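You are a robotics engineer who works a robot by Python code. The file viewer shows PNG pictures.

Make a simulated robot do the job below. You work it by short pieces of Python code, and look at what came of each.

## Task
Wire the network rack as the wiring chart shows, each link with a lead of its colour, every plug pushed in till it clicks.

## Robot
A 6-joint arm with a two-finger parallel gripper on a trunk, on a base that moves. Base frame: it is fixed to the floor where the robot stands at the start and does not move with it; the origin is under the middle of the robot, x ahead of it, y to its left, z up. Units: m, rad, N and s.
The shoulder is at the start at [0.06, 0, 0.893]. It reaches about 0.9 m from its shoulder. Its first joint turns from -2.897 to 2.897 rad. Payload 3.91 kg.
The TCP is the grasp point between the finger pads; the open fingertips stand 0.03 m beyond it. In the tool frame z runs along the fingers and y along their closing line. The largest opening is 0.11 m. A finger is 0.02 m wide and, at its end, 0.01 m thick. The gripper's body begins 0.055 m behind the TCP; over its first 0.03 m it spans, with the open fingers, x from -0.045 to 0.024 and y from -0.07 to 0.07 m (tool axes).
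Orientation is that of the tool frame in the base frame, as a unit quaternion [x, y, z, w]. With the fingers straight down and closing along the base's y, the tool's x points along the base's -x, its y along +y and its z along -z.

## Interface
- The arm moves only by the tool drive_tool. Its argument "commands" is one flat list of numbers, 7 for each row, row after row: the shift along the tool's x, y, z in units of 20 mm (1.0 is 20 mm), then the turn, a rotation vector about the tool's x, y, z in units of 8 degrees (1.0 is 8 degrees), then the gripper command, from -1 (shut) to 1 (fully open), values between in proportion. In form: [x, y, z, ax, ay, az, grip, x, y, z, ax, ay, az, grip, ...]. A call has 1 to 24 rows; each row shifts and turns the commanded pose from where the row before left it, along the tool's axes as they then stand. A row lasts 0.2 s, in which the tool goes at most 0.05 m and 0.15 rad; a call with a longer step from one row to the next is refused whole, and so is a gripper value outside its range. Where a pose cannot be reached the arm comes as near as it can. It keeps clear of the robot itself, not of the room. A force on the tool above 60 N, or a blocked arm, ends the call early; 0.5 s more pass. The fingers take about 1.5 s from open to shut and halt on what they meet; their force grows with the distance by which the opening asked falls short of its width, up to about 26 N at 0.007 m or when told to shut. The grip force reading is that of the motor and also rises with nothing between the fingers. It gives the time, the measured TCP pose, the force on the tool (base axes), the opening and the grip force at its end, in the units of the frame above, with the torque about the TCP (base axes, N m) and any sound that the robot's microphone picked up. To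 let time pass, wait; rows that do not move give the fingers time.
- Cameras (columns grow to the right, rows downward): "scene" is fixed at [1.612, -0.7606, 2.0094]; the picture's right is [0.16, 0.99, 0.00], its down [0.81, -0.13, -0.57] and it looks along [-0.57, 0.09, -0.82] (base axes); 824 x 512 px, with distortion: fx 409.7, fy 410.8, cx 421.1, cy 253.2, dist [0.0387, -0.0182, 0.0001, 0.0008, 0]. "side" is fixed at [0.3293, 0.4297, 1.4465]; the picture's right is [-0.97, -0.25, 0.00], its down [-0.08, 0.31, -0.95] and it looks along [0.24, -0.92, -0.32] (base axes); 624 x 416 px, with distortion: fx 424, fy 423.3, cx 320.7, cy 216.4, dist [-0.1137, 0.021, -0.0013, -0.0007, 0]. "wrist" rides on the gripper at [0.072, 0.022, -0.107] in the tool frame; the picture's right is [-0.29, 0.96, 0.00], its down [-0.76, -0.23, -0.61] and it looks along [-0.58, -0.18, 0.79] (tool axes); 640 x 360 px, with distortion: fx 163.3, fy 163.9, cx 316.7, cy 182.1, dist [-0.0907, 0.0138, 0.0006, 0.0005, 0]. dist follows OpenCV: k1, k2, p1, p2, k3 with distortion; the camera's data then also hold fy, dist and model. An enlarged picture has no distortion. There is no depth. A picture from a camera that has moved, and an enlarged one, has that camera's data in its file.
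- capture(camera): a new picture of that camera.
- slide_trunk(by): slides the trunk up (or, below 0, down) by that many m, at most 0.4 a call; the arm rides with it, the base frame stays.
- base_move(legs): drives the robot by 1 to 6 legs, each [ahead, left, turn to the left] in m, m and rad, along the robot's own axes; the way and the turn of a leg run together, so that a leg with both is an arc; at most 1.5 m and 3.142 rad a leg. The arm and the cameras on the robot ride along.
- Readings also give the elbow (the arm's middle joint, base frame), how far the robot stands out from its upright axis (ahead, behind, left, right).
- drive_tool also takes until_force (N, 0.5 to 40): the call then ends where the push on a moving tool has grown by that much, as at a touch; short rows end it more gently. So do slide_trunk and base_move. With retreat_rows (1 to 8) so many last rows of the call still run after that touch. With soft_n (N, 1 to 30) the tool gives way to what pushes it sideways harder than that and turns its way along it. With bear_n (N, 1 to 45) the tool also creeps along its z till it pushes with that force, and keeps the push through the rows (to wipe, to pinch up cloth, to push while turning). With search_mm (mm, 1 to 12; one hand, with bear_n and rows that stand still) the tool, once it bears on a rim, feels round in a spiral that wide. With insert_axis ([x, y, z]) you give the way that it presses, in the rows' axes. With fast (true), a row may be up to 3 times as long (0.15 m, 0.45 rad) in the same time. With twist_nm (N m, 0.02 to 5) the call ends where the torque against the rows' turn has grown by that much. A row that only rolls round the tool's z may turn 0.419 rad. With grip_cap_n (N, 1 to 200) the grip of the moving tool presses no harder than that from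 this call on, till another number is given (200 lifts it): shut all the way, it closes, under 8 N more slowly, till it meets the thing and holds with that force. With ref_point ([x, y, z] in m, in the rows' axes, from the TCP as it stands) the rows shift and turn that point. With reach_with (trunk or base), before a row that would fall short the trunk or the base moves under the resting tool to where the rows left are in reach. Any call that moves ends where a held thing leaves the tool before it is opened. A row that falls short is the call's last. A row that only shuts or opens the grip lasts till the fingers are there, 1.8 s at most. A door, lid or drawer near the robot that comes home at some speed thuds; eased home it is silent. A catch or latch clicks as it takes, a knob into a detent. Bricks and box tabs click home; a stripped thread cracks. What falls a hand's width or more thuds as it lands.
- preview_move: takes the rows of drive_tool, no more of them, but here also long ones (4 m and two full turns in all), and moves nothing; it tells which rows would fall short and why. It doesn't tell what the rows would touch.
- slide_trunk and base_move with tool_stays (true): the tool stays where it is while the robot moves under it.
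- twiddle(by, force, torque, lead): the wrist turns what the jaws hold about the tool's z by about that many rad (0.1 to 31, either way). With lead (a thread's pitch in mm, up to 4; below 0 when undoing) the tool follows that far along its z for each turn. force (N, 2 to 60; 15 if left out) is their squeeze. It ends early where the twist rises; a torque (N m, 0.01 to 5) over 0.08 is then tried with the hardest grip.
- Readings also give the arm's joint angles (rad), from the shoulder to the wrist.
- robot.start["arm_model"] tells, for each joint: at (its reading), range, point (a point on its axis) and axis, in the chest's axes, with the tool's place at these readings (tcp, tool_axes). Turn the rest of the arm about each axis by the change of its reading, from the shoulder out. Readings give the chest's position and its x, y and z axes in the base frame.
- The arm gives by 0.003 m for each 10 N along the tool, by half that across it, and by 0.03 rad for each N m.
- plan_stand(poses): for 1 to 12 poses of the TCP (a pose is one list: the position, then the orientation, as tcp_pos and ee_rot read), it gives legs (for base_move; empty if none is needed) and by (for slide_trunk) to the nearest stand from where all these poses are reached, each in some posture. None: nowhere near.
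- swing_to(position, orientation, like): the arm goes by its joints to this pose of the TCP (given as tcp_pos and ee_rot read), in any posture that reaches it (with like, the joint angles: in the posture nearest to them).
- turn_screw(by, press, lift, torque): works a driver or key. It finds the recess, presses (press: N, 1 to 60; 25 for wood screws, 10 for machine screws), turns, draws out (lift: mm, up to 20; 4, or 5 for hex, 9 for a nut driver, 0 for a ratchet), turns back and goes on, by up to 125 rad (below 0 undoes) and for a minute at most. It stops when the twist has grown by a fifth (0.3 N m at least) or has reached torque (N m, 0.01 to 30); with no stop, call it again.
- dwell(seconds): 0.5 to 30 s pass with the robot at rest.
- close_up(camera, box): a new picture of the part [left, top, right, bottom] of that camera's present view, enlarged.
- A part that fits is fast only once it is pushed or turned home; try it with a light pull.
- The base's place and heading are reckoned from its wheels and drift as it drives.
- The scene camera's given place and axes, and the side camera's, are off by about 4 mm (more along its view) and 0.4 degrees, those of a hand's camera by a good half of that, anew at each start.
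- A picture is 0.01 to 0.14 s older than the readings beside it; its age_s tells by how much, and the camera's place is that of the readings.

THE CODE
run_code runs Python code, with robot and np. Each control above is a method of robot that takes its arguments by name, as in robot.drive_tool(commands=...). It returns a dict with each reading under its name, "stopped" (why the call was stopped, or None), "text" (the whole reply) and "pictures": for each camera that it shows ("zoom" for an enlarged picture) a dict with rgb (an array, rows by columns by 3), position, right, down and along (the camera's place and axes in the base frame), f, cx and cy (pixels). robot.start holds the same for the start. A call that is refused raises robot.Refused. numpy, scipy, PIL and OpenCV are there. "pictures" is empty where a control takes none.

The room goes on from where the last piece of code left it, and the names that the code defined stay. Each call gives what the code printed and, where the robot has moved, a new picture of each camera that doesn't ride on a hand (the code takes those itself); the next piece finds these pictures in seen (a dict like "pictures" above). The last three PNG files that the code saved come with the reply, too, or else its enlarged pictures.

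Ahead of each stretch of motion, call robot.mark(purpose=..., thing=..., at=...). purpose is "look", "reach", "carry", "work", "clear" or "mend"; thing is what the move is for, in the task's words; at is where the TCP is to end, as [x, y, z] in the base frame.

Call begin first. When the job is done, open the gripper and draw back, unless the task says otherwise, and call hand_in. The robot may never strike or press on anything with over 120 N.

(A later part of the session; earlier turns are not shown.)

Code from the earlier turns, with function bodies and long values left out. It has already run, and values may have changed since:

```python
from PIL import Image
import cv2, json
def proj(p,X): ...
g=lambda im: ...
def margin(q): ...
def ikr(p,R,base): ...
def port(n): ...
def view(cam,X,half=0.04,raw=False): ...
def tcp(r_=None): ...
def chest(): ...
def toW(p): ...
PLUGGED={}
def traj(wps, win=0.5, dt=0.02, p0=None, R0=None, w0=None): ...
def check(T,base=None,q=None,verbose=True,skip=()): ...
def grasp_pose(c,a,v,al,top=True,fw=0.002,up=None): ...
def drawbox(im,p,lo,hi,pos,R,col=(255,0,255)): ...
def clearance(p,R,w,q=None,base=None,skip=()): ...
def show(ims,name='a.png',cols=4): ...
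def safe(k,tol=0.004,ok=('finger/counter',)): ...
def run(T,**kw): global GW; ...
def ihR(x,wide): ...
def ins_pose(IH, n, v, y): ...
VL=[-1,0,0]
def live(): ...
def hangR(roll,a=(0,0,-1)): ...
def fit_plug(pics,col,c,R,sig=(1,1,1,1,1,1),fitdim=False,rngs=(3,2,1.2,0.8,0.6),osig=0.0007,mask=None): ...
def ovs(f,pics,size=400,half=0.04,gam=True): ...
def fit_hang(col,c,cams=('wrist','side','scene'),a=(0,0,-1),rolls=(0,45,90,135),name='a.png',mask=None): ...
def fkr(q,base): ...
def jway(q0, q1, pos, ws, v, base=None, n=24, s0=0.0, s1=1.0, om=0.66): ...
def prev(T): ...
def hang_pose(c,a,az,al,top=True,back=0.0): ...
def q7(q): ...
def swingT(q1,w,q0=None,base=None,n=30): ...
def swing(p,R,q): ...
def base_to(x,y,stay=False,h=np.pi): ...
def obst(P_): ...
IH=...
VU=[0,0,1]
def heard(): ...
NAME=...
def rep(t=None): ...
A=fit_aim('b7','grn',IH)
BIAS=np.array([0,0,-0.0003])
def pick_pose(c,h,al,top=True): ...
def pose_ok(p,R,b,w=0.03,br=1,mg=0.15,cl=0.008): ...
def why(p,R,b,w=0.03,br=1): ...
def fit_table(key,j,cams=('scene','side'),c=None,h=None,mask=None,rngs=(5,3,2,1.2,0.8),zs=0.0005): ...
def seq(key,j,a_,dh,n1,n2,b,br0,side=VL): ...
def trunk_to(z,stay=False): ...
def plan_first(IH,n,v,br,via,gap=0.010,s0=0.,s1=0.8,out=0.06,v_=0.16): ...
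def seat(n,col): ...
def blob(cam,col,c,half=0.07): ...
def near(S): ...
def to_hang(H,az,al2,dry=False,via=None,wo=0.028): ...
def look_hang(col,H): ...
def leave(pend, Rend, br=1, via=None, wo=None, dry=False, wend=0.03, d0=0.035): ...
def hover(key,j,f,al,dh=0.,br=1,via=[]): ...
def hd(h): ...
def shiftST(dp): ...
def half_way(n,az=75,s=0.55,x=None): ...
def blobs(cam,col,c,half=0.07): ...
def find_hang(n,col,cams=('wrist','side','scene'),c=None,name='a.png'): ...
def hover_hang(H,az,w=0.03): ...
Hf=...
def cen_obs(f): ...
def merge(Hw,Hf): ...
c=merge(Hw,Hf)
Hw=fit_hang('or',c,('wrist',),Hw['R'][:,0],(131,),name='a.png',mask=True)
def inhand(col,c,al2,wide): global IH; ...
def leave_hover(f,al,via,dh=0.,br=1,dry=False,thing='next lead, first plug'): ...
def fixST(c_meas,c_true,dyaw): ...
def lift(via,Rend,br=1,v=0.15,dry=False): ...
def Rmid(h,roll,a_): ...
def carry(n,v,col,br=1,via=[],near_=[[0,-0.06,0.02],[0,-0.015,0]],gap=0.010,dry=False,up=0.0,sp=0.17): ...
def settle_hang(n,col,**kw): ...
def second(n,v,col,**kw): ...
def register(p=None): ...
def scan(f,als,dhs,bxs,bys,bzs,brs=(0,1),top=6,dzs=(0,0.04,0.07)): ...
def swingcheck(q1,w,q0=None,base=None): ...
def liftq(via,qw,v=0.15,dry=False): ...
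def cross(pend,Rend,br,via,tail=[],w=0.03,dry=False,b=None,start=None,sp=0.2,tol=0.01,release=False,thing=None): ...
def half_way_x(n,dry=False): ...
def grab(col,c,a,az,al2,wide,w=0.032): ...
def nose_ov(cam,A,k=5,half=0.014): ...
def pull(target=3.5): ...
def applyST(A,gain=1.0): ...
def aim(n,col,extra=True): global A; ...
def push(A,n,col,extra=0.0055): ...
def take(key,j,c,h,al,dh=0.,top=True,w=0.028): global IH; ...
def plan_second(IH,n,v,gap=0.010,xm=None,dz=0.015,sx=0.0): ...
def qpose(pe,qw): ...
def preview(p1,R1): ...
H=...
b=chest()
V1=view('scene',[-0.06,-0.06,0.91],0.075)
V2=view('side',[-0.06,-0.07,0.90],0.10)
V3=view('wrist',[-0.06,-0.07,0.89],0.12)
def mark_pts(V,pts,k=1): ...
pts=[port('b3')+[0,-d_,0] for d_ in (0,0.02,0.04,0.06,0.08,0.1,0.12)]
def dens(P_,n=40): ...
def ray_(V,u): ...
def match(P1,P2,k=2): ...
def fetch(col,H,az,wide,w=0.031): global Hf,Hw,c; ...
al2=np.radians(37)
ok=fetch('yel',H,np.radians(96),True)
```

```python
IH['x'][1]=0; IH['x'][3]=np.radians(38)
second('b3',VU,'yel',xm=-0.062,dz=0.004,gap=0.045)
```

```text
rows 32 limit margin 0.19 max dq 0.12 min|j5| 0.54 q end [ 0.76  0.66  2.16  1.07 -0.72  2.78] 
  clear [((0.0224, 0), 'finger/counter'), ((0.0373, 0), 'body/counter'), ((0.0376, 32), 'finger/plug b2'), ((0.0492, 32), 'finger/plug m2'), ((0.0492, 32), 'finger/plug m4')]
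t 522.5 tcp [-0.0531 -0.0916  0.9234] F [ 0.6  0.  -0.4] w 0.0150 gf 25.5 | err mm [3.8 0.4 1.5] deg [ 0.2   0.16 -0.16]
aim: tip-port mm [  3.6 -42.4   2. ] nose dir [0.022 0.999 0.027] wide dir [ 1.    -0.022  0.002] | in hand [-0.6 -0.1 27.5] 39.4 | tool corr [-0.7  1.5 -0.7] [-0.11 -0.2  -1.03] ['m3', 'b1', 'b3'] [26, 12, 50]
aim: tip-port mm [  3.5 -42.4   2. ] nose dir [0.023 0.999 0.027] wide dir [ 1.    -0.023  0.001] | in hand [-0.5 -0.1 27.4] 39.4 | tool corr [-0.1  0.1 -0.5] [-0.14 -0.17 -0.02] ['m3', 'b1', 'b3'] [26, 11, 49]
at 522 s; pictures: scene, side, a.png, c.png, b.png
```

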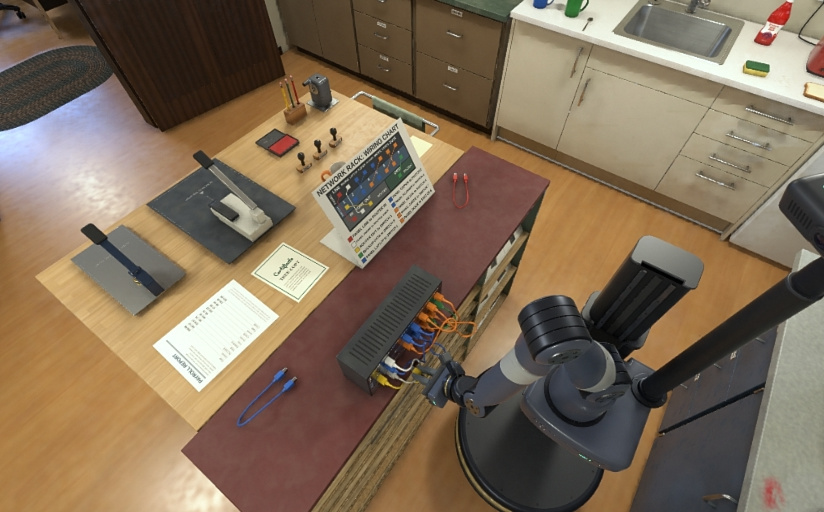

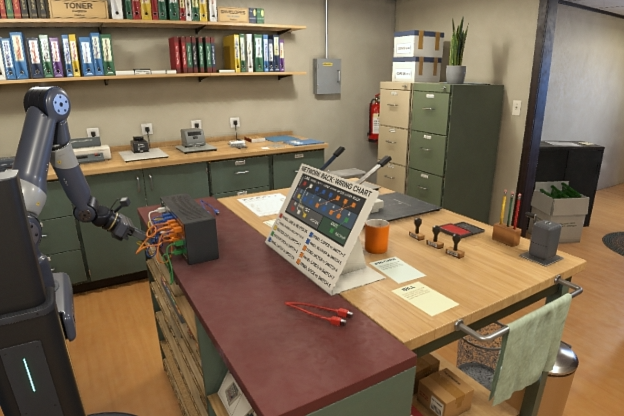

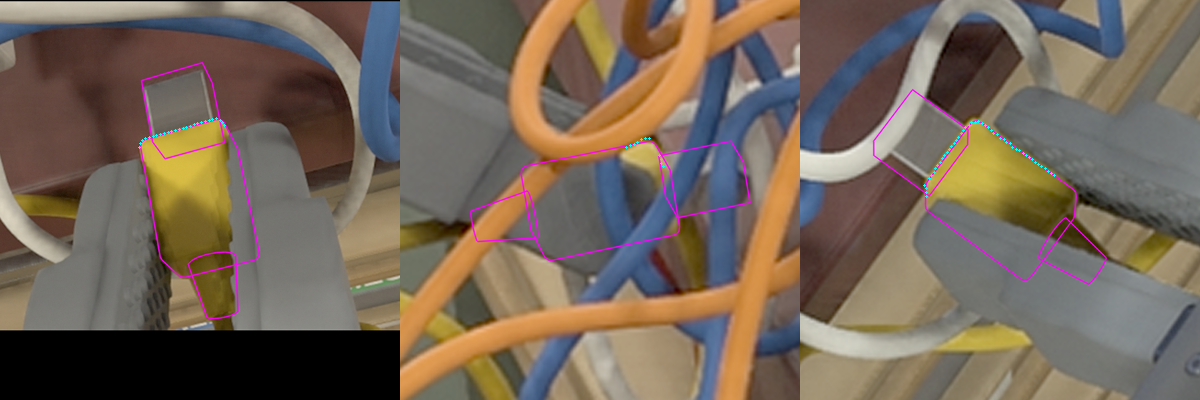

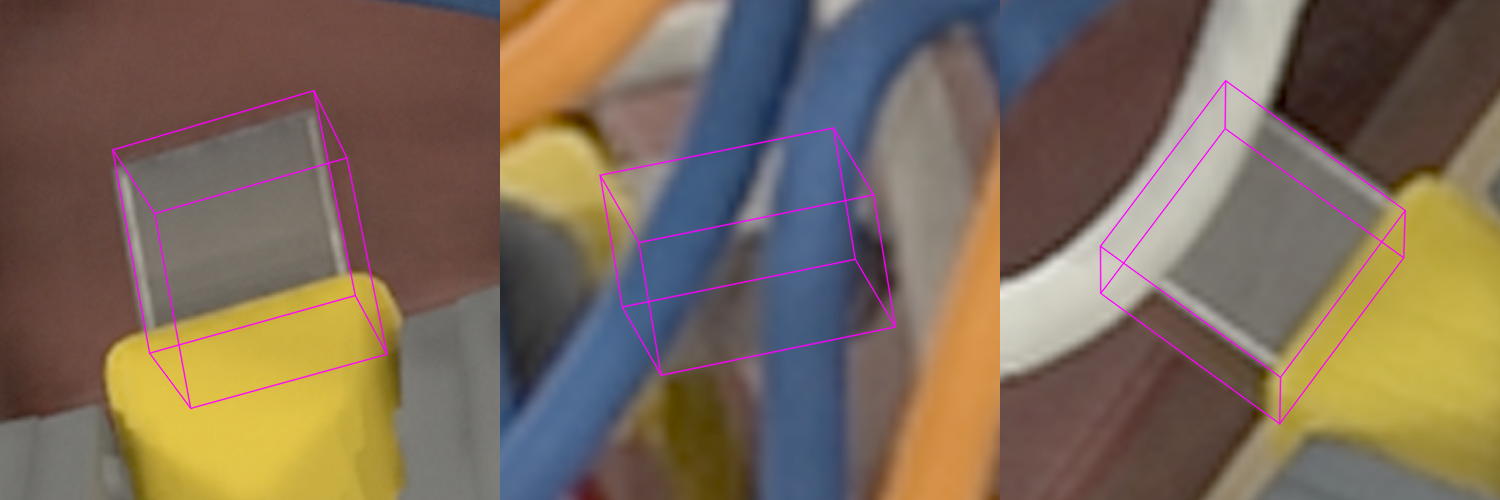

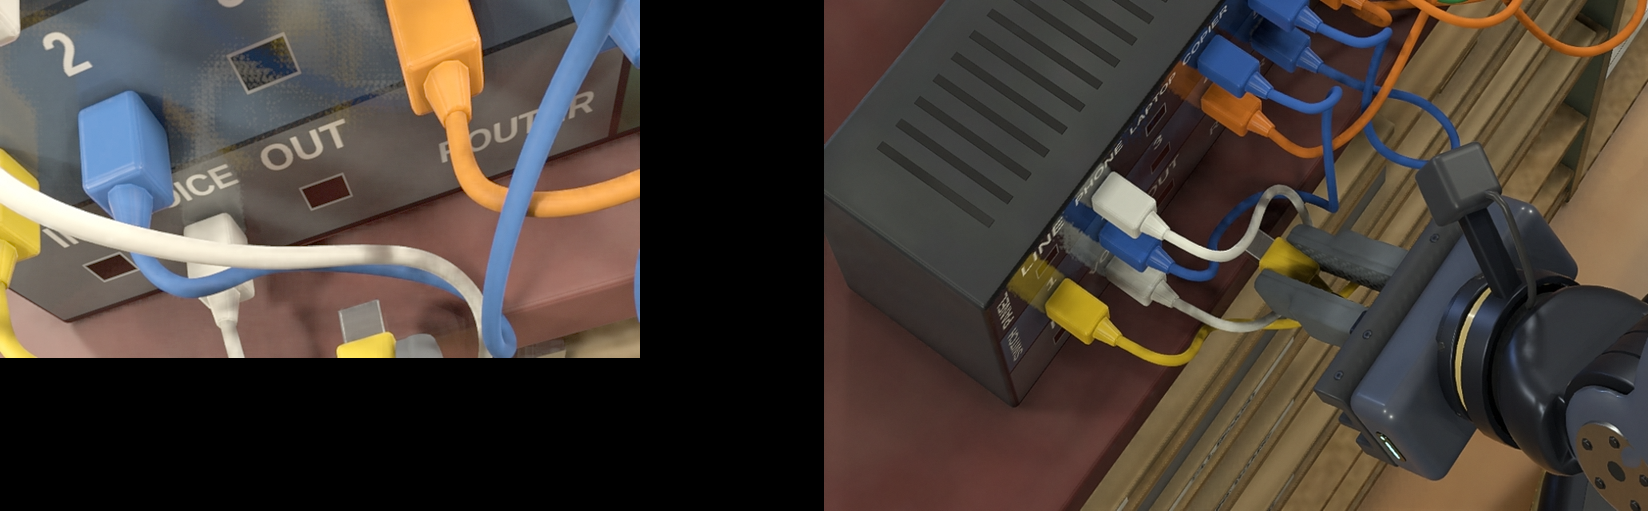

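```python
V2=A['pv']
match([(635,512),(700,530),(720,500),(722,440),(740,412),(760,395),(785,378),(810,368),(900,368)],2*np.array([(133,235),(150,270),(190,290),(240,275),(300,268),(360,270),(410,275),(450,290),(480,320),(505,345)]))
print()
match([(690,480),(740,490),(790,450),(815,390),(850,352),(895,385)],2*np.array([(0,180),(80,228),(160,245),(240,255),(320,256),(400,260),(450,275),(480,310),(485,355)]))
```

```text
[635. 512.] [[-0.095, -0.034, 0.949], [-0.085, -0.026, 0.913]]
[700. 530.] [[-0.087, -0.046, 0.939]]
[720. 500.] [[-0.085, -0.051, 0.96], [-0.079, -0.046, 0.939]]
[722. 440.] [[-0.061, -0.032, 0.912]]
[740. 412.] [[-0.05, -0.028, 0.899], [-0.006, 0.008, 0.743], [-0.004, 0.01, 0.736]]
[760. 395.] [[-0.042, -0.029, 0.894], [-0.016, -0.007, 0.804], [-0.014, -0.006, 0.798]]
[785. 378.] [[-0.031, -0.028, 0.88], [-0.027, -0.024, 0.865]]
[810. 368.] []
[900. 368.] [[-0.028, -0.059, 0.927]]

[690. 480.] [[-0.079, -0.038, 0.939]]
[740. 490.] [[-0.086, -0.057, 0.979], [-0.084, -0.056, 0.973]]
[790. 450.] [[-0.067, -0.056, 0.958]]
[815. 390.] [[-0.044, -0.046, 0.93], [-0.019, -0.027, 0.844]]
[850. 352.] []
[895. 385.] [[-0.042, -0.067, 0.959], [-0.022, -0.053, 0.892]]
at 522 s; pictures: none, as the robot has not moved
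```

```python
live(); Cc=[-0.052,-0.038,0.91]
VV=[view('scene',Cc,0.04),view('side',Cc,0.04),view('wrist',Cc,0.04)]
c1=np.array([(-0.095,-0.034,0.948),(-0.087,-0.046,0.94),(-0.079,-0.046,0.939),(-0.061,-0.032,0.912),(-0.05,-0.028,0.899),(-0.042,-0.029,0.894),(-0.031,-0.028,0.884)])
c2=np.array([(-0.095,-0.034,0.948),(-0.087,-0.046,0.94),(-0.079,-0.046,0.939),(-0.063,-0.034,0.92),(-0.048,-0.033,0.915),(-0.03,-0.034,0.893),(-0.017,-0.05,0.889)])
def drawc(V,cs,k=2):
    im=cv2.resize(g(V['rgb']),None,fx=k,fy=k,interpolation=cv2.INTER_CUBIC)
    for c_,col_ in zip(cs,((255,0,255),(0,255,0),(255,255,0))):
        for u in (proj(V,c_)+0.5)*k-0.5: cv2.circle(im,(int(u[0]),int(u[1])),4,col_,-1)
    return im
for V,nm in zip(VV,'abc'): Image.fromarray(drawc(V,[c1,c2])).save(nm+'.png')
```

```text
at 522 s; pictures: a.png, b.png, c.png
```

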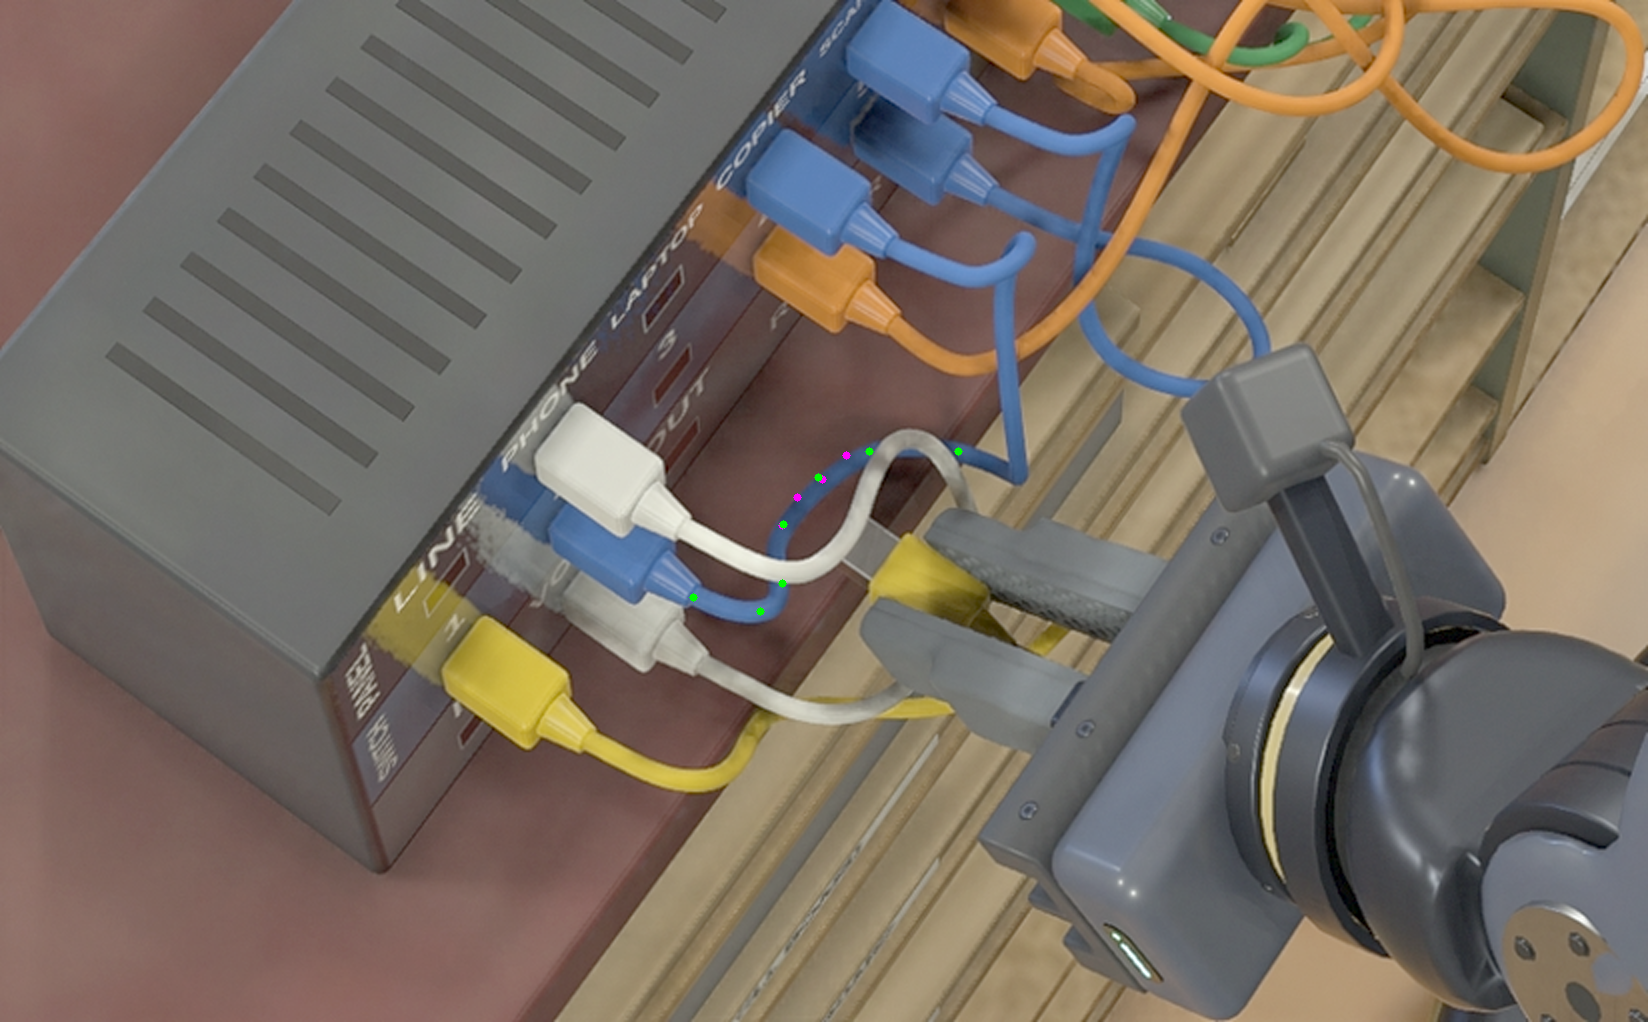

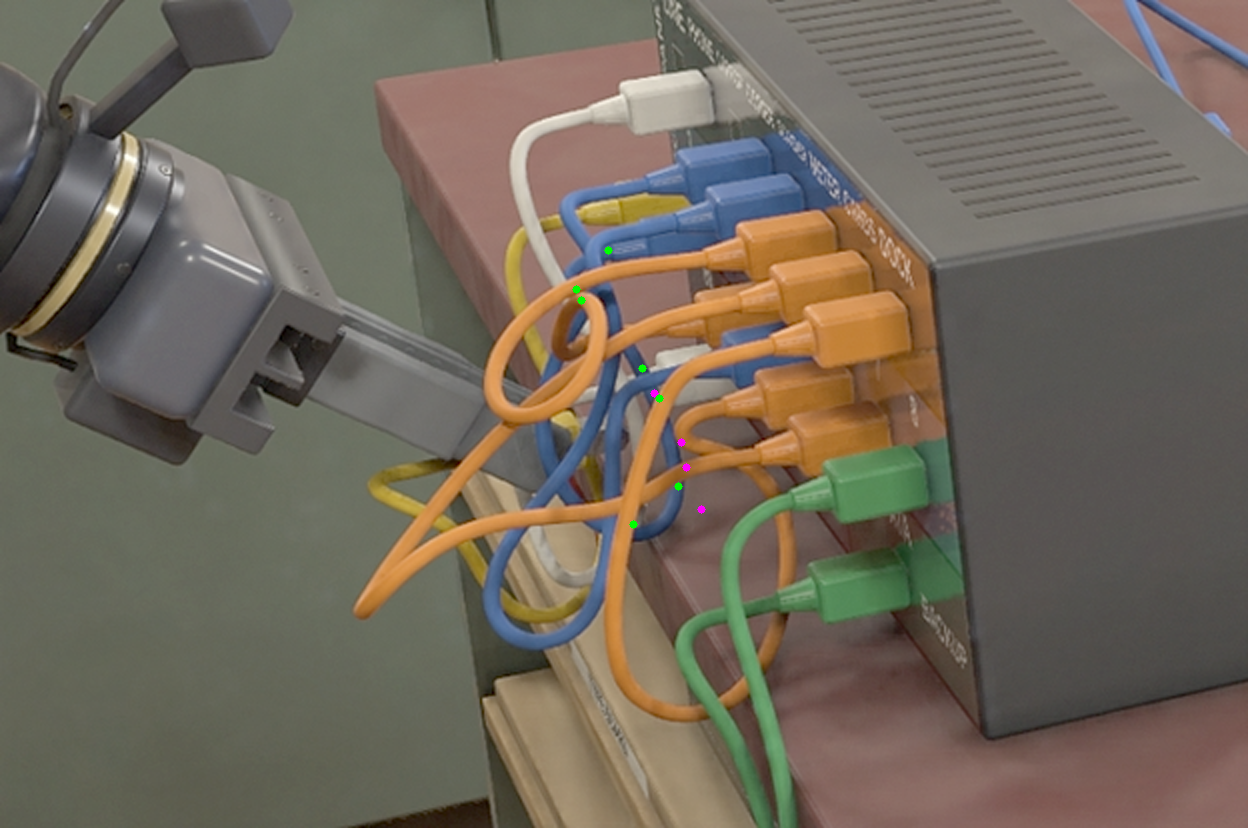

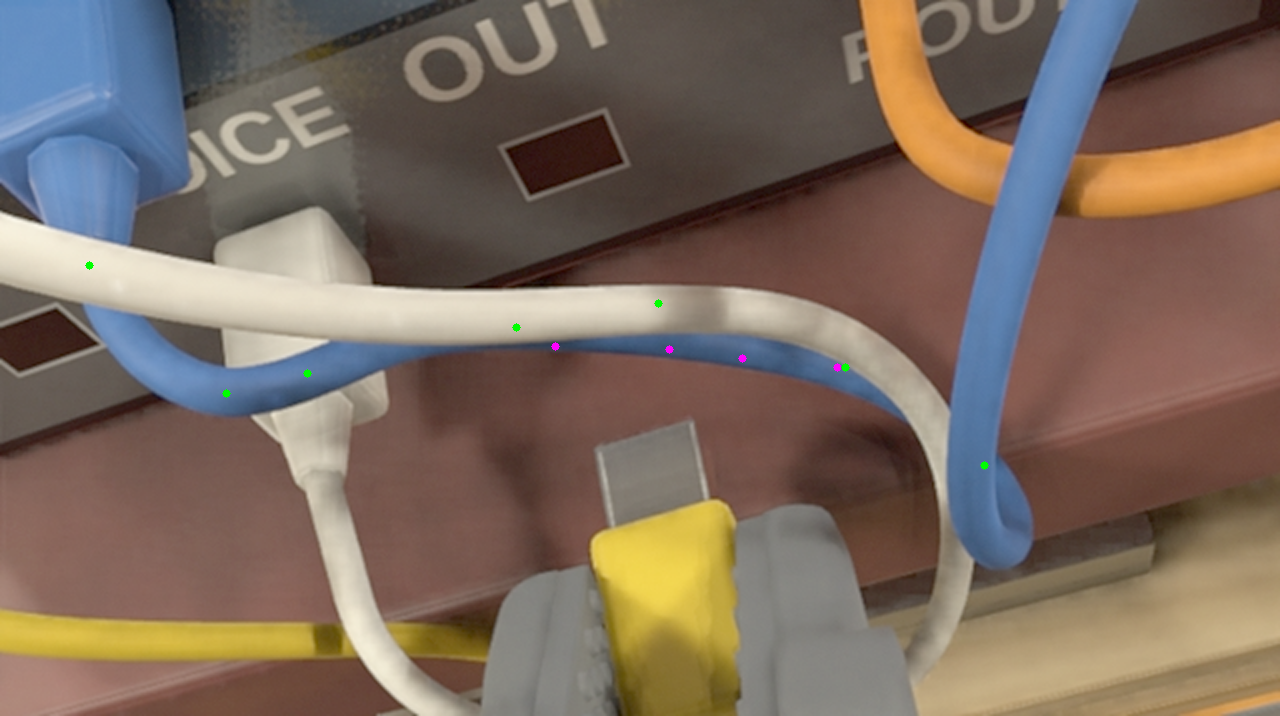

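```python
IH['x']=np.array([-0.0008,0,0.0279,np.radians(39)]); live()
pp,Ri=ins_pose(IH,'b3',VU,-0.0251); pp=pp+BIAS; print(BIAS)
T=traj([(pp+[-0.006,-0.039,-0.0065],Ri,0,0.04),(pp+[-0.006,-0.008,-0.0065],Ri,0,0.04),(pp+[0,-0.007,0],Ri,0,0.03)],win=0.2); k=check(T)
if safe(k,0.002):
    robot.mark(purpose='carry',thing='second plug to '+NAME['b3'],at=toW(pp+[0,0.013,0])); run(T,until_force=8)
    aim('b3','yel')
```

```text
[ 0.      0.     -0.0003]
rows 8 limit margin 0.21 max dq 0.02 min|j5| 0.63 q end [ 0.86  0.67  2.08  1.01 -0.63  2.72] 
  clear [((0.007, 5), 'finger/counter'), ((0.0145, 6), 'finger/plug b2'), ((0.0237, 8), 'finger/rack'), ((0.0267, 7), 'finger/plug m2'), ((0.0267, 8), 'finger/plug m4')]
t 524.9 tcp [-0.056  -0.0544  0.9218] F [ 0.  -0.6 -0.8] w 0.0149 gf 26.2 | err mm [ 0.9 -1.1  0.3] deg [-0.37 -0.05 -0.13]
aim: tip-port mm [ 0.  -6.6 -9.9] nose dir [-0.001  0.999 -0.037] wide dir [1.    0.001 0.004] | in hand [-5.4  0.  30.8] 37.3 | tool corr [-0.   0.8 -2.4] [-0.12 -0.14  0.09] ['m3', 'b3'] [19, 0, 10]
aim: tip-port mm [  0.2  -8.4 -11.7] nose dir [-0.008  0.973 -0.23 ] wide dir [1.    0.009 0.004] | in hand [-3.7  0.1 27.8] 26.0 | tool corr [ 0.4  0.1 -1.4] [-0.04 -0.16  0.47] ['m3', 'b3'] [19, 0, 11]
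aim: tip-port mm [  0.2  -7.9 -10.1] nose dir [-0.016  0.989 -0.15 ] wide dir [1.    0.016 0.005] | in hand [-3.9  0.  27.8] 30.7 | tool corr [ 0.3  0.2 -1. ] [-0.06 -0.18  0.42] ['m3', 'b3'] [19, 0, 12]
at 525 s; pictures: scene, side, a.png, c.png, b.png
```

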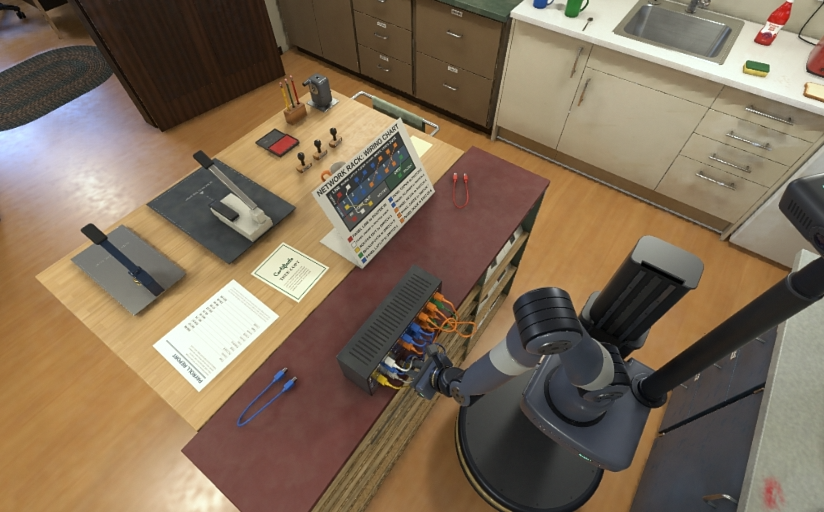

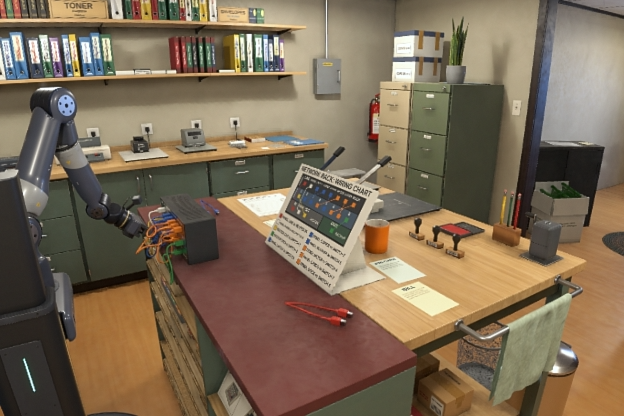

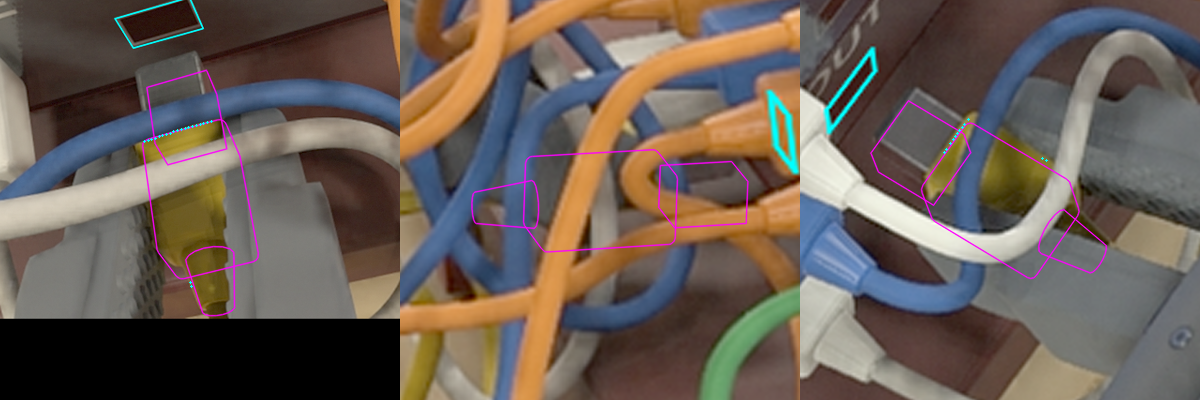

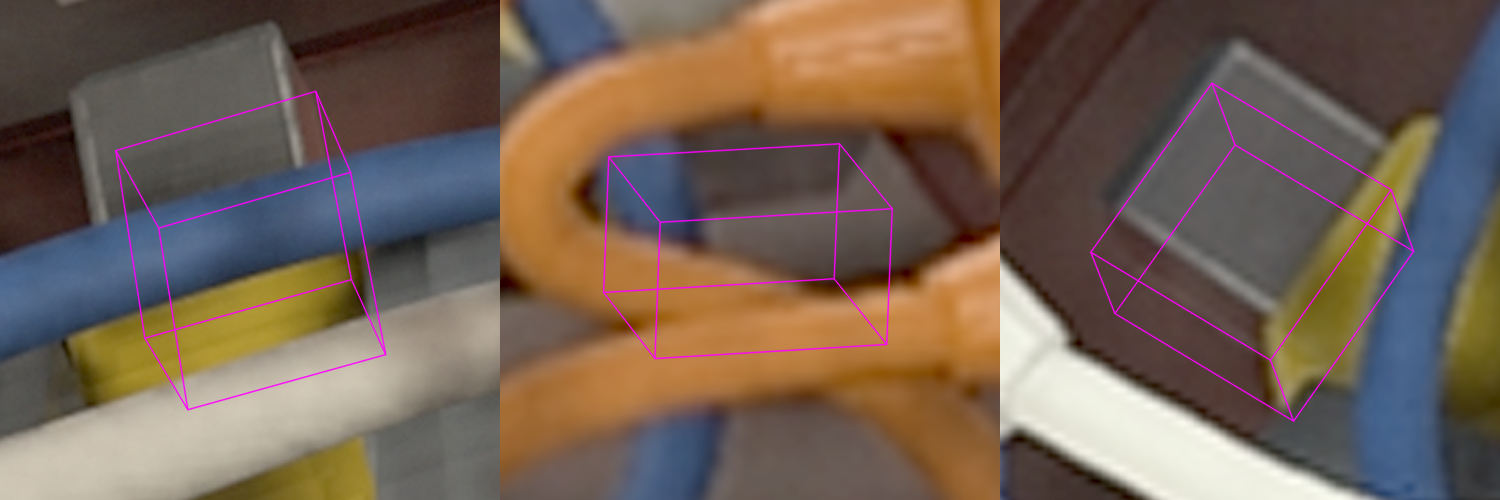

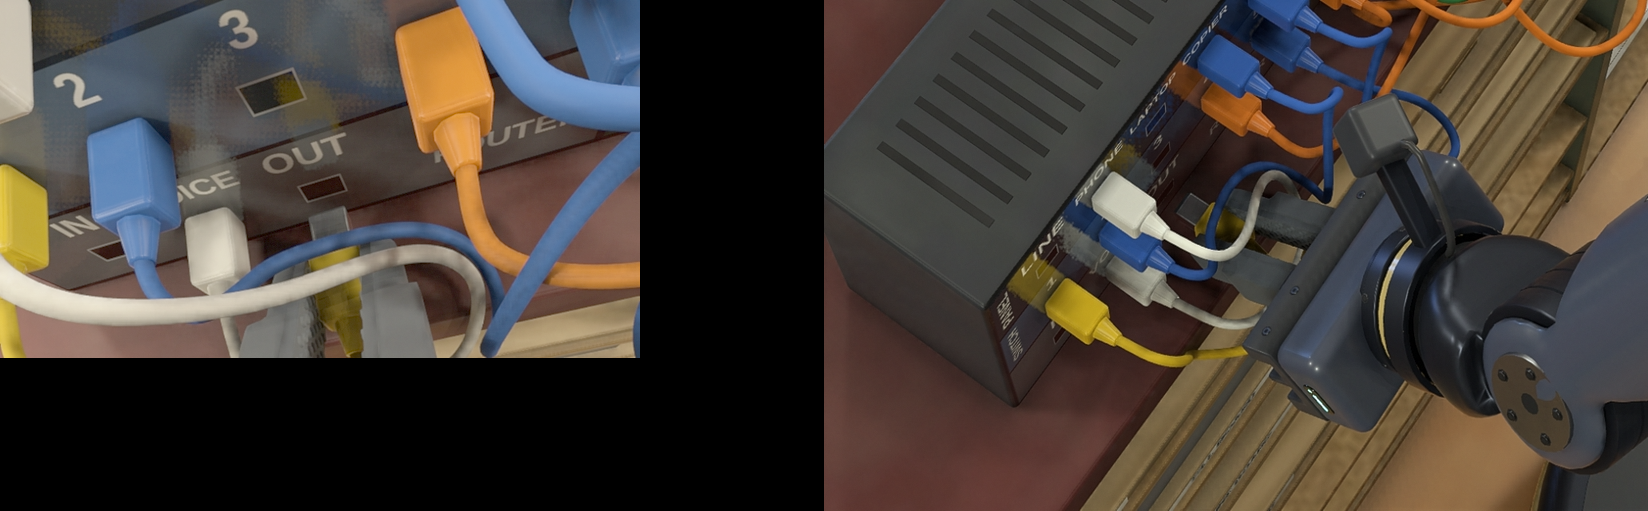

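```python
applyST(dict(dp=-np.array([0.0004,0.0009,-0.0038]),dr=np.radians([0,0,-0.56]))); print(live()[0])
IH['x']=np.array([-0.0006,0,0.0275,np.radians(39.2)])
def aim_fixed(n,col):
    global A
    live(); p_,R_=tcp(); x_=IH['x']; c_=p_+R_@x_[:3]; Rp=R_@ihR(x_,IH['wide'])
    A=dict(x=x_,wide=IH['wide'],c=c_,R=Rp,tip=c_+Rp[:,0]*0.0251-port(n)); print('tip-port',np.round(A['tip']*1000,1),np.round(Rp[:,0],3))
    ims=[]
    for cm in ('wrist','side','scene'):
        q=nose_ov(cm,A,half=0.02); drawbox(q['rgb'],q,(-0.0069,0,-0.0054),(0.0069,0,0.0054),port(n),np.eye(3),(0,255,255)); drawbox(q['rgb'],q,(-0.0116,-0.0078,-0.0064),(0.0116,0.0078,0.0064),A['c'],A['R'],(0,255,0)); ims.append(q['rgb'])
    show(ims,'c.png')
aim_fixed('b3','yel')
```

```text
[-0.0569 -0.0528  0.9207]
tip-port [ 0.1 -6.8 -0.7] [ 0.001  1.    -0.002]
at 525 s; pictures: c.png
```

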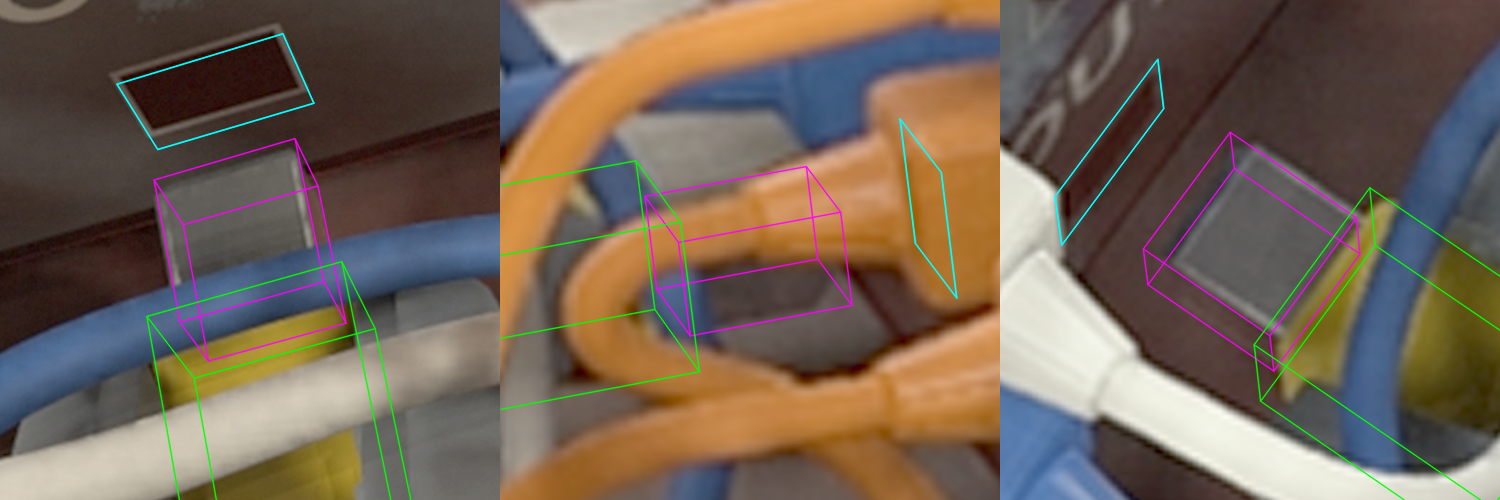

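```python
A['tip']=np.array([0.0003,-0.0082,-0.0008]); y0=tcp()[0][1]
ok=push(A,'b3','yel'); print(ok)
if ok:
    pull(4.5); live(); print('travel mm',(tcp()[0][1]-y0)*1000); PLUGGED['b3']='yel'
aim_fixed('b3','yel')
```

```text
t 528.2 tcp [-0.0564 -0.0329  0.9207] F [  0.3 -10.9   2.3] w 0.0149 gf 25.5 | err mm [ 0.8 -7.3 -0.5] deg [-0.24 -0.06 -0.01]
   > heard: snap
True
t 529.2 tcp [-0.0565 -0.0331  0.9203] F [ 0.6  3.  -0.4] w 0.0149 gf 25.3 meanF [ 0.1  2.9 -0.1]
travel mm 21.225912538729443
tip-port [-0.4 14.5 -0.7] [0.    1.    0.002]
at 529 s; pictures: scene, side, c.png
```

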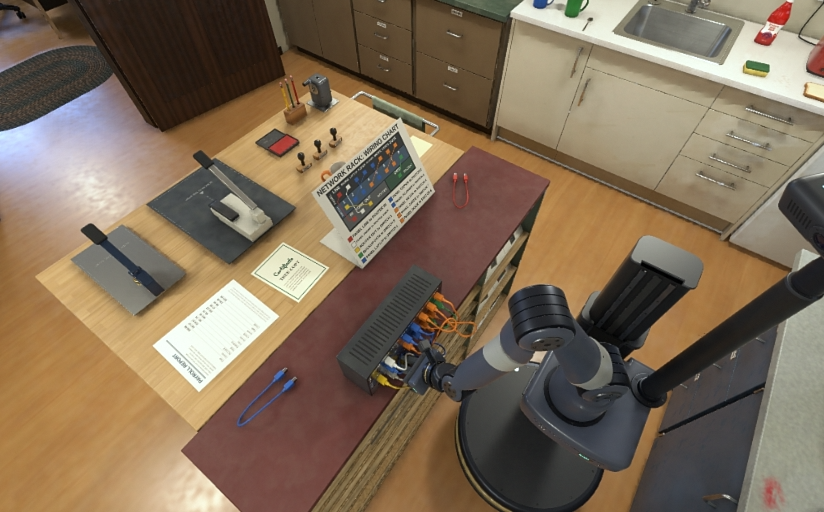

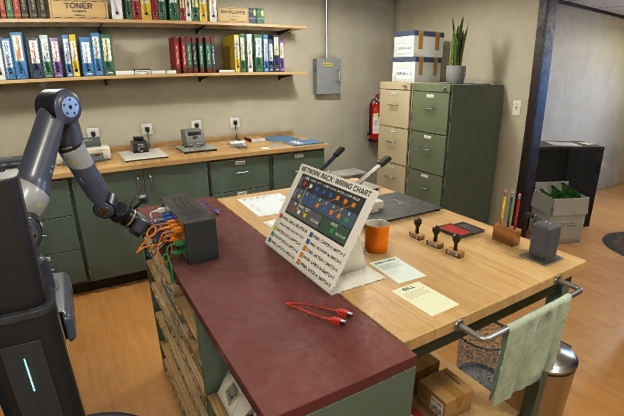

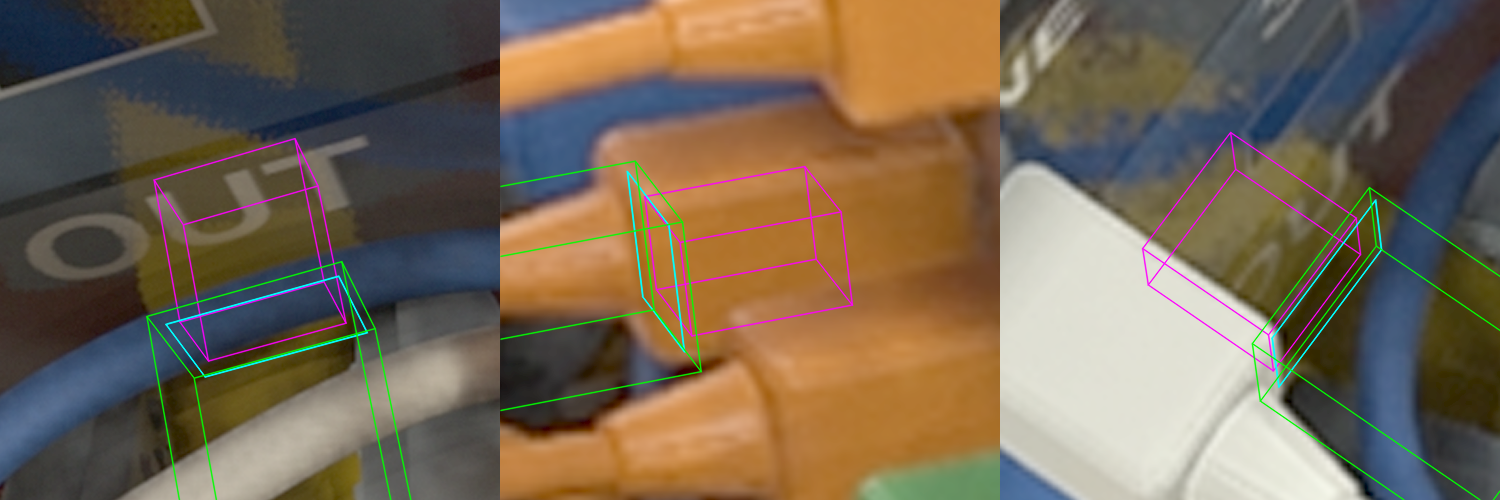

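```python
f0=fit_table('blC',0); f1=fit_table('blC',1)
show(ovs(f0,f0['pics'],400)+ovs(f1,f1['pics'],400))
for bx in (0.05,0.0,-0.05,-0.1,-0.15,-0.2,-0.3):
  for a_,dh_ in ((35,0),(35,10),(40,0),(40,10)):
    p,R=pick_pose(f1['c'],f1['h']+np.radians(dh_),np.radians(a_)); bb=(bx,-0.40,np.pi,1.07); print(bx,a_,dh_,why(p,R,bb,br=1),'|',why(p+[0,0,0.07],R,bb,br=1))
for a_ in (30,35,40,45):
    p,R=grasp_pose(port('m3')+[0,-0.0126,0],[0,1,0],VL,np.radians(a_)); bb=(0.22,-0.44,np.pi,1.07); S=ikr(p,R,bb); d=clearance(p,R,0.013,S[1],bb)
    print('   ',a_,np.round(S[1],2),round(margin(S[1]),2),sorted([(round(v,4),k_) for k_,v in d.items()])[:5])
```

```text
blC 0 ('scene', 'side') [-0.2696  0.2422  0.8895] heading -5.2 rms 0.23 [106, 67]
blC 1 ('scene', 'side') [-0.2728  0.2022  0.8894] heading -3.9 rms 0.16 [106, 15]
0.05 35 0 far | far
0.05 35 10 far | far
0.05 40 0 far | far
0.05 40 10 far | far
0.0 35 0 far | far
0.0 35 10 far | far
0.0 40 0 far | far
0.0 40 10 [ 0.98  1.66 -0.1   2.33 -1.94  1.89] m-0.13 body/counter 0.028 | far
-0.05 35 0 far | far
-0.05 35 10 [ 1.03  1.48  0.32  2.28 -1.78  2.02] m0.23 body/counter 0.021 | [ 1.03  1.38  0.33  2.26 -1.84  1.94] m0.17 body/counter 0.091
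-0.05 40 0 far | far
-0.05 40 10 [ 1.04  1.43  0.38  2.36 -1.72  2.03] m0.29 body/counter 0.028 | [ 1.04  1.33  0.38  2.34 -1.8   1.95] m0.21 body/counter 0.098
-0.1 35 0 [ 1.11  1.52  0.25  2.31 -1.87  2.05] m0.14 body/counter 0.021 | [ 1.11  1.41  0.26  2.28 -1.93  1.97] m0.08 body/counter 0.091
-0.1 35 10 [ 1.09  1.37  0.55  2.27 -1.65  2.07] m0.36 body/counter 0.021 | [ 1.09  1.26  0.56  2.26 -1.72  2.  ] m0.29 body/counter 0.091
-0.1 40 0 [ 1.13  1.45  0.34  2.39 -1.8   2.08] m0.21 body/counter 0.028 | [ 1.13  1.35  0.33  2.36 -1.88  2.  ] m0.13 body/counter 0.098
-0.1 40 10 [ 1.11  1.33  0.59  2.34 -1.6   2.07] m0.41 body/counter 0.028 | [ 1.11  1.23  0.59  2.33 -1.67  1.99] m0.33 body/counter 0.098
-0.15 35 0 [ 1.18  1.41  0.47  2.3  -1.74  2.1 ] m0.27 body/counter 0.021 | [ 1.18  1.3   0.48  2.29 -1.81  2.02] m0.20 body/counter 0.091
-0.15 35 10 [ 1.16  1.3   0.71  2.24 -1.55  2.1 ] m0.46 body/counter 0.021 | [ 1.16  1.19  0.72  2.24 -1.61  2.02] m0.39 body/counter 0.091
-0.15 40 0 [ 1.2   1.36  0.53  2.37 -1.68  2.1 ] m0.33 body/counter 0.028 | [ 1.2   1.26  0.52  2.36 -1.76  2.02] m0.25 body/counter 0.098
-0.15 40 10 [ 1.18  1.26  0.74  2.31 -1.5   2.08] m0.51 body/counter 0.028 | [ 1.18  1.16  0.73  2.32 -1.57  1.99] m0.43 body/counter 0.098
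-0.2 35 0 [ 1.25  1.35  0.61  2.28 -1.64  2.11] m0.37 body/counter 0.021 | [ 1.25  1.23  0.62  2.27 -1.71  2.03] m0.30 body/counter 0.091
-0.2 35 10 [ 1.24  1.25  0.82  2.21 -1.46  2.11] m0.55 body/counter 0.021 | [ 1.24  1.13  0.83  2.22 -1.52  2.02] m0.48 body/counter 0.091
-0.2 40 0 [ 1.27  1.3   0.65  2.35 -1.58  2.1 ] m0.42 body/counter 0.028 | [ 1.27  1.2   0.65  2.34 -1.66  2.02] m0.34 body/counter 0.098
-0.2 40 10 [ 1.26  1.21  0.84  2.28 -1.41  2.07] m0.58 body/counter 0.028 | [ 1.26  1.1   0.84  2.29 -1.48  1.99] m0.52 body/counter 0.098
-0.3 35 0 [ 1.41  1.27  0.78  2.21 -1.48  2.09] m0.53 body/counter 0.021 | [ 1.41  1.16  0.78  2.22 -1.54  2.  ] m0.47 body/counter 0.091
-0.3 35 10 [ 1.4   1.19  0.96  2.13 -1.3   2.09] m0.71 body/counter 0.021 | [ 1.4   1.07  0.97  2.15 -1.36  1.99] m0.65 body/counter 0.091
-0.3 40 0 [ 1.42  1.24  0.8   2.28 -1.43  2.06] m0.58 body/counter 0.028 | [ 1.42  1.12  0.79  2.29 -1.5   1.97] m0.50 body/counter 0.098
-0.3 40 10 [ 1.42  1.16  0.97  2.21 -1.26  2.04] m0.66 body/counter 0.028 | [ 1.42  1.04  0.97  2.23 -1.33  1.94] m0.63 body/counter 0.098
    30 [ 0.59  1.07  1.68  1.51 -1.55  1.18] 0.46 [(0.0056, 'finger/rack'), (0.0061, 'finger/plug m2'), (0.017, 'finger/plug t2'), (0.0181, 'finger/plug b2'), (0.0213, 'finger/plug b3')]
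    35 [ 0.59  1.09  1.61  1.59 -1.58  1.13] 0.43 [(0.0041, 'finger/plug m2'), (0.0049, 'finger/rack'), (0.016, 'finger/plug t2'), (0.0171, 'finger/plug b2'), (0.0175, 'body/counter')]
    40 [ 0.59  1.11  1.54  1.66 -1.62  1.08] 0.39 [(0.0025, 'finger/plug m2'), (0.0042, 'finger/rack'), (0.0134, 'body/counter'), (0.0153, 'finger/plug t2'), (0.0165, 'finger/plug b2')]
    45 [ 0.6   1.14  1.46  1.73 -1.67  1.04] 0.34 [(0.0005, 'finger/plug m2'), (0.0035, 'finger/rack'), (0.0112, 'body/counter'), (0.0151, 'finger/plug t2'), (0.0163, 'finger/plug b2')]
at 529 s; pictures: a.png
```

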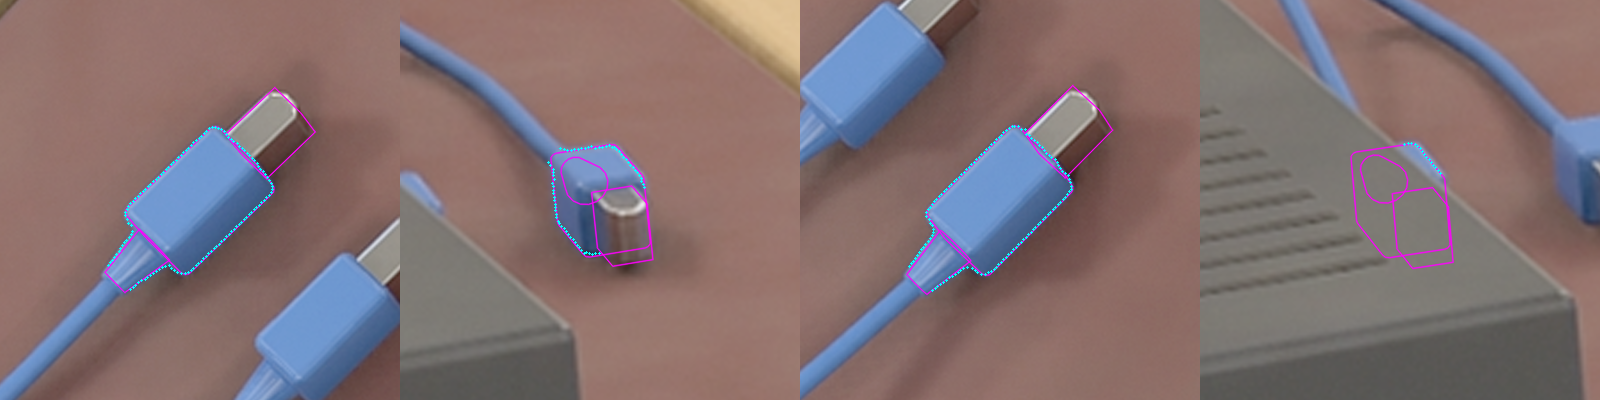

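```python
f=f1; al=np.radians(33); dh=np.radians(6)
pg,Rg=pick_pose(f['c'],f['h']+dh,al); print(pg)
Rt_=pick_pose(f['c'],f['h']+np.radians(20),np.radians(40))[1]
if leave(np.array([0.01,0.03,1.11]),Rt_,via=[[-0.05,-0.14,1.04],[-0.03,-0.09,1.11]],wo=0.025,d0=0.075):
    live(); show([view('scene',[-0.08,-0.07,0.90],0.10)['rgb'],view('side',[-0.08,-0.07,0.86],0.16)['rgb']],'b.png',2)
    robot.mark(purpose='reach',thing='blue lead, first plug',at=toW(pg)); base_to(-0.135,-0.405)
    hover('blC',1,f,al,dh,1)
```

```text
[-0.296   0.2014  0.9073]
rows 20 limit margin 0.33 max dq 0.12 min|j5| 0.60 q end [ 0.98  0.67  1.21  2.32 -1.58  1.99] 
  clear [((0.002, 0), 'finger/rack'), ((0.0041, 2), 'finger/plug b3'), ((0.007, 0), 'finger/plug b2'), ((0.0084, 1), 'finger/plug m2'), ((0.0091, 1), 'finger/plug m4')]
t 530.0 tcp [-0.0581 -0.0352  0.921 ] F [ 2.1 -0.6 -1.3] w 0.0247 gf 0.1 meanF [ 1.2  0.7 -0.5]
t 534.6 tcp [0.0123 0.0278 1.109 ] F [ 0.5 -0.4 -0.4] w 0.0298 gf 0.0 | err mm [ 2.3 -2.2 -1. ] deg [-0.26  0.07  0.01]
t 536.9 tcp [-0.3344  0.0676  1.1094] F [-0.   0.6  0.4] w 0.0298 gf 0.1
  base [-0.144 -0.404  3.133  1.068] q [ 0.983  0.66   1.225  2.321 -1.583  1.993]
rows 10 limit margin 0.31 max dq 0.11 min|j5| 1.58 q end [ 1.15  1.31  0.57  2.24 -1.7   2.04] 
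  clear [((0.0413, 10), 'finger/counter'), ((0.0574, 10), 'body/counter'), ((0.1107, 5), 'finger/rack'), ((0.1326, 10), 'forearm/counter'), ((0.162, 7), 'body/rack')]
t 539.3 tcp [-0.2979  0.2014  0.9449] F [-0.3  0.1 -0.7] w 0.0289 gf 0.1 | err mm [-1.9  0.  -2.4] deg [ 0.16  0.43 -0.11]
at 539 s; pictures: scene, side, b.png
```

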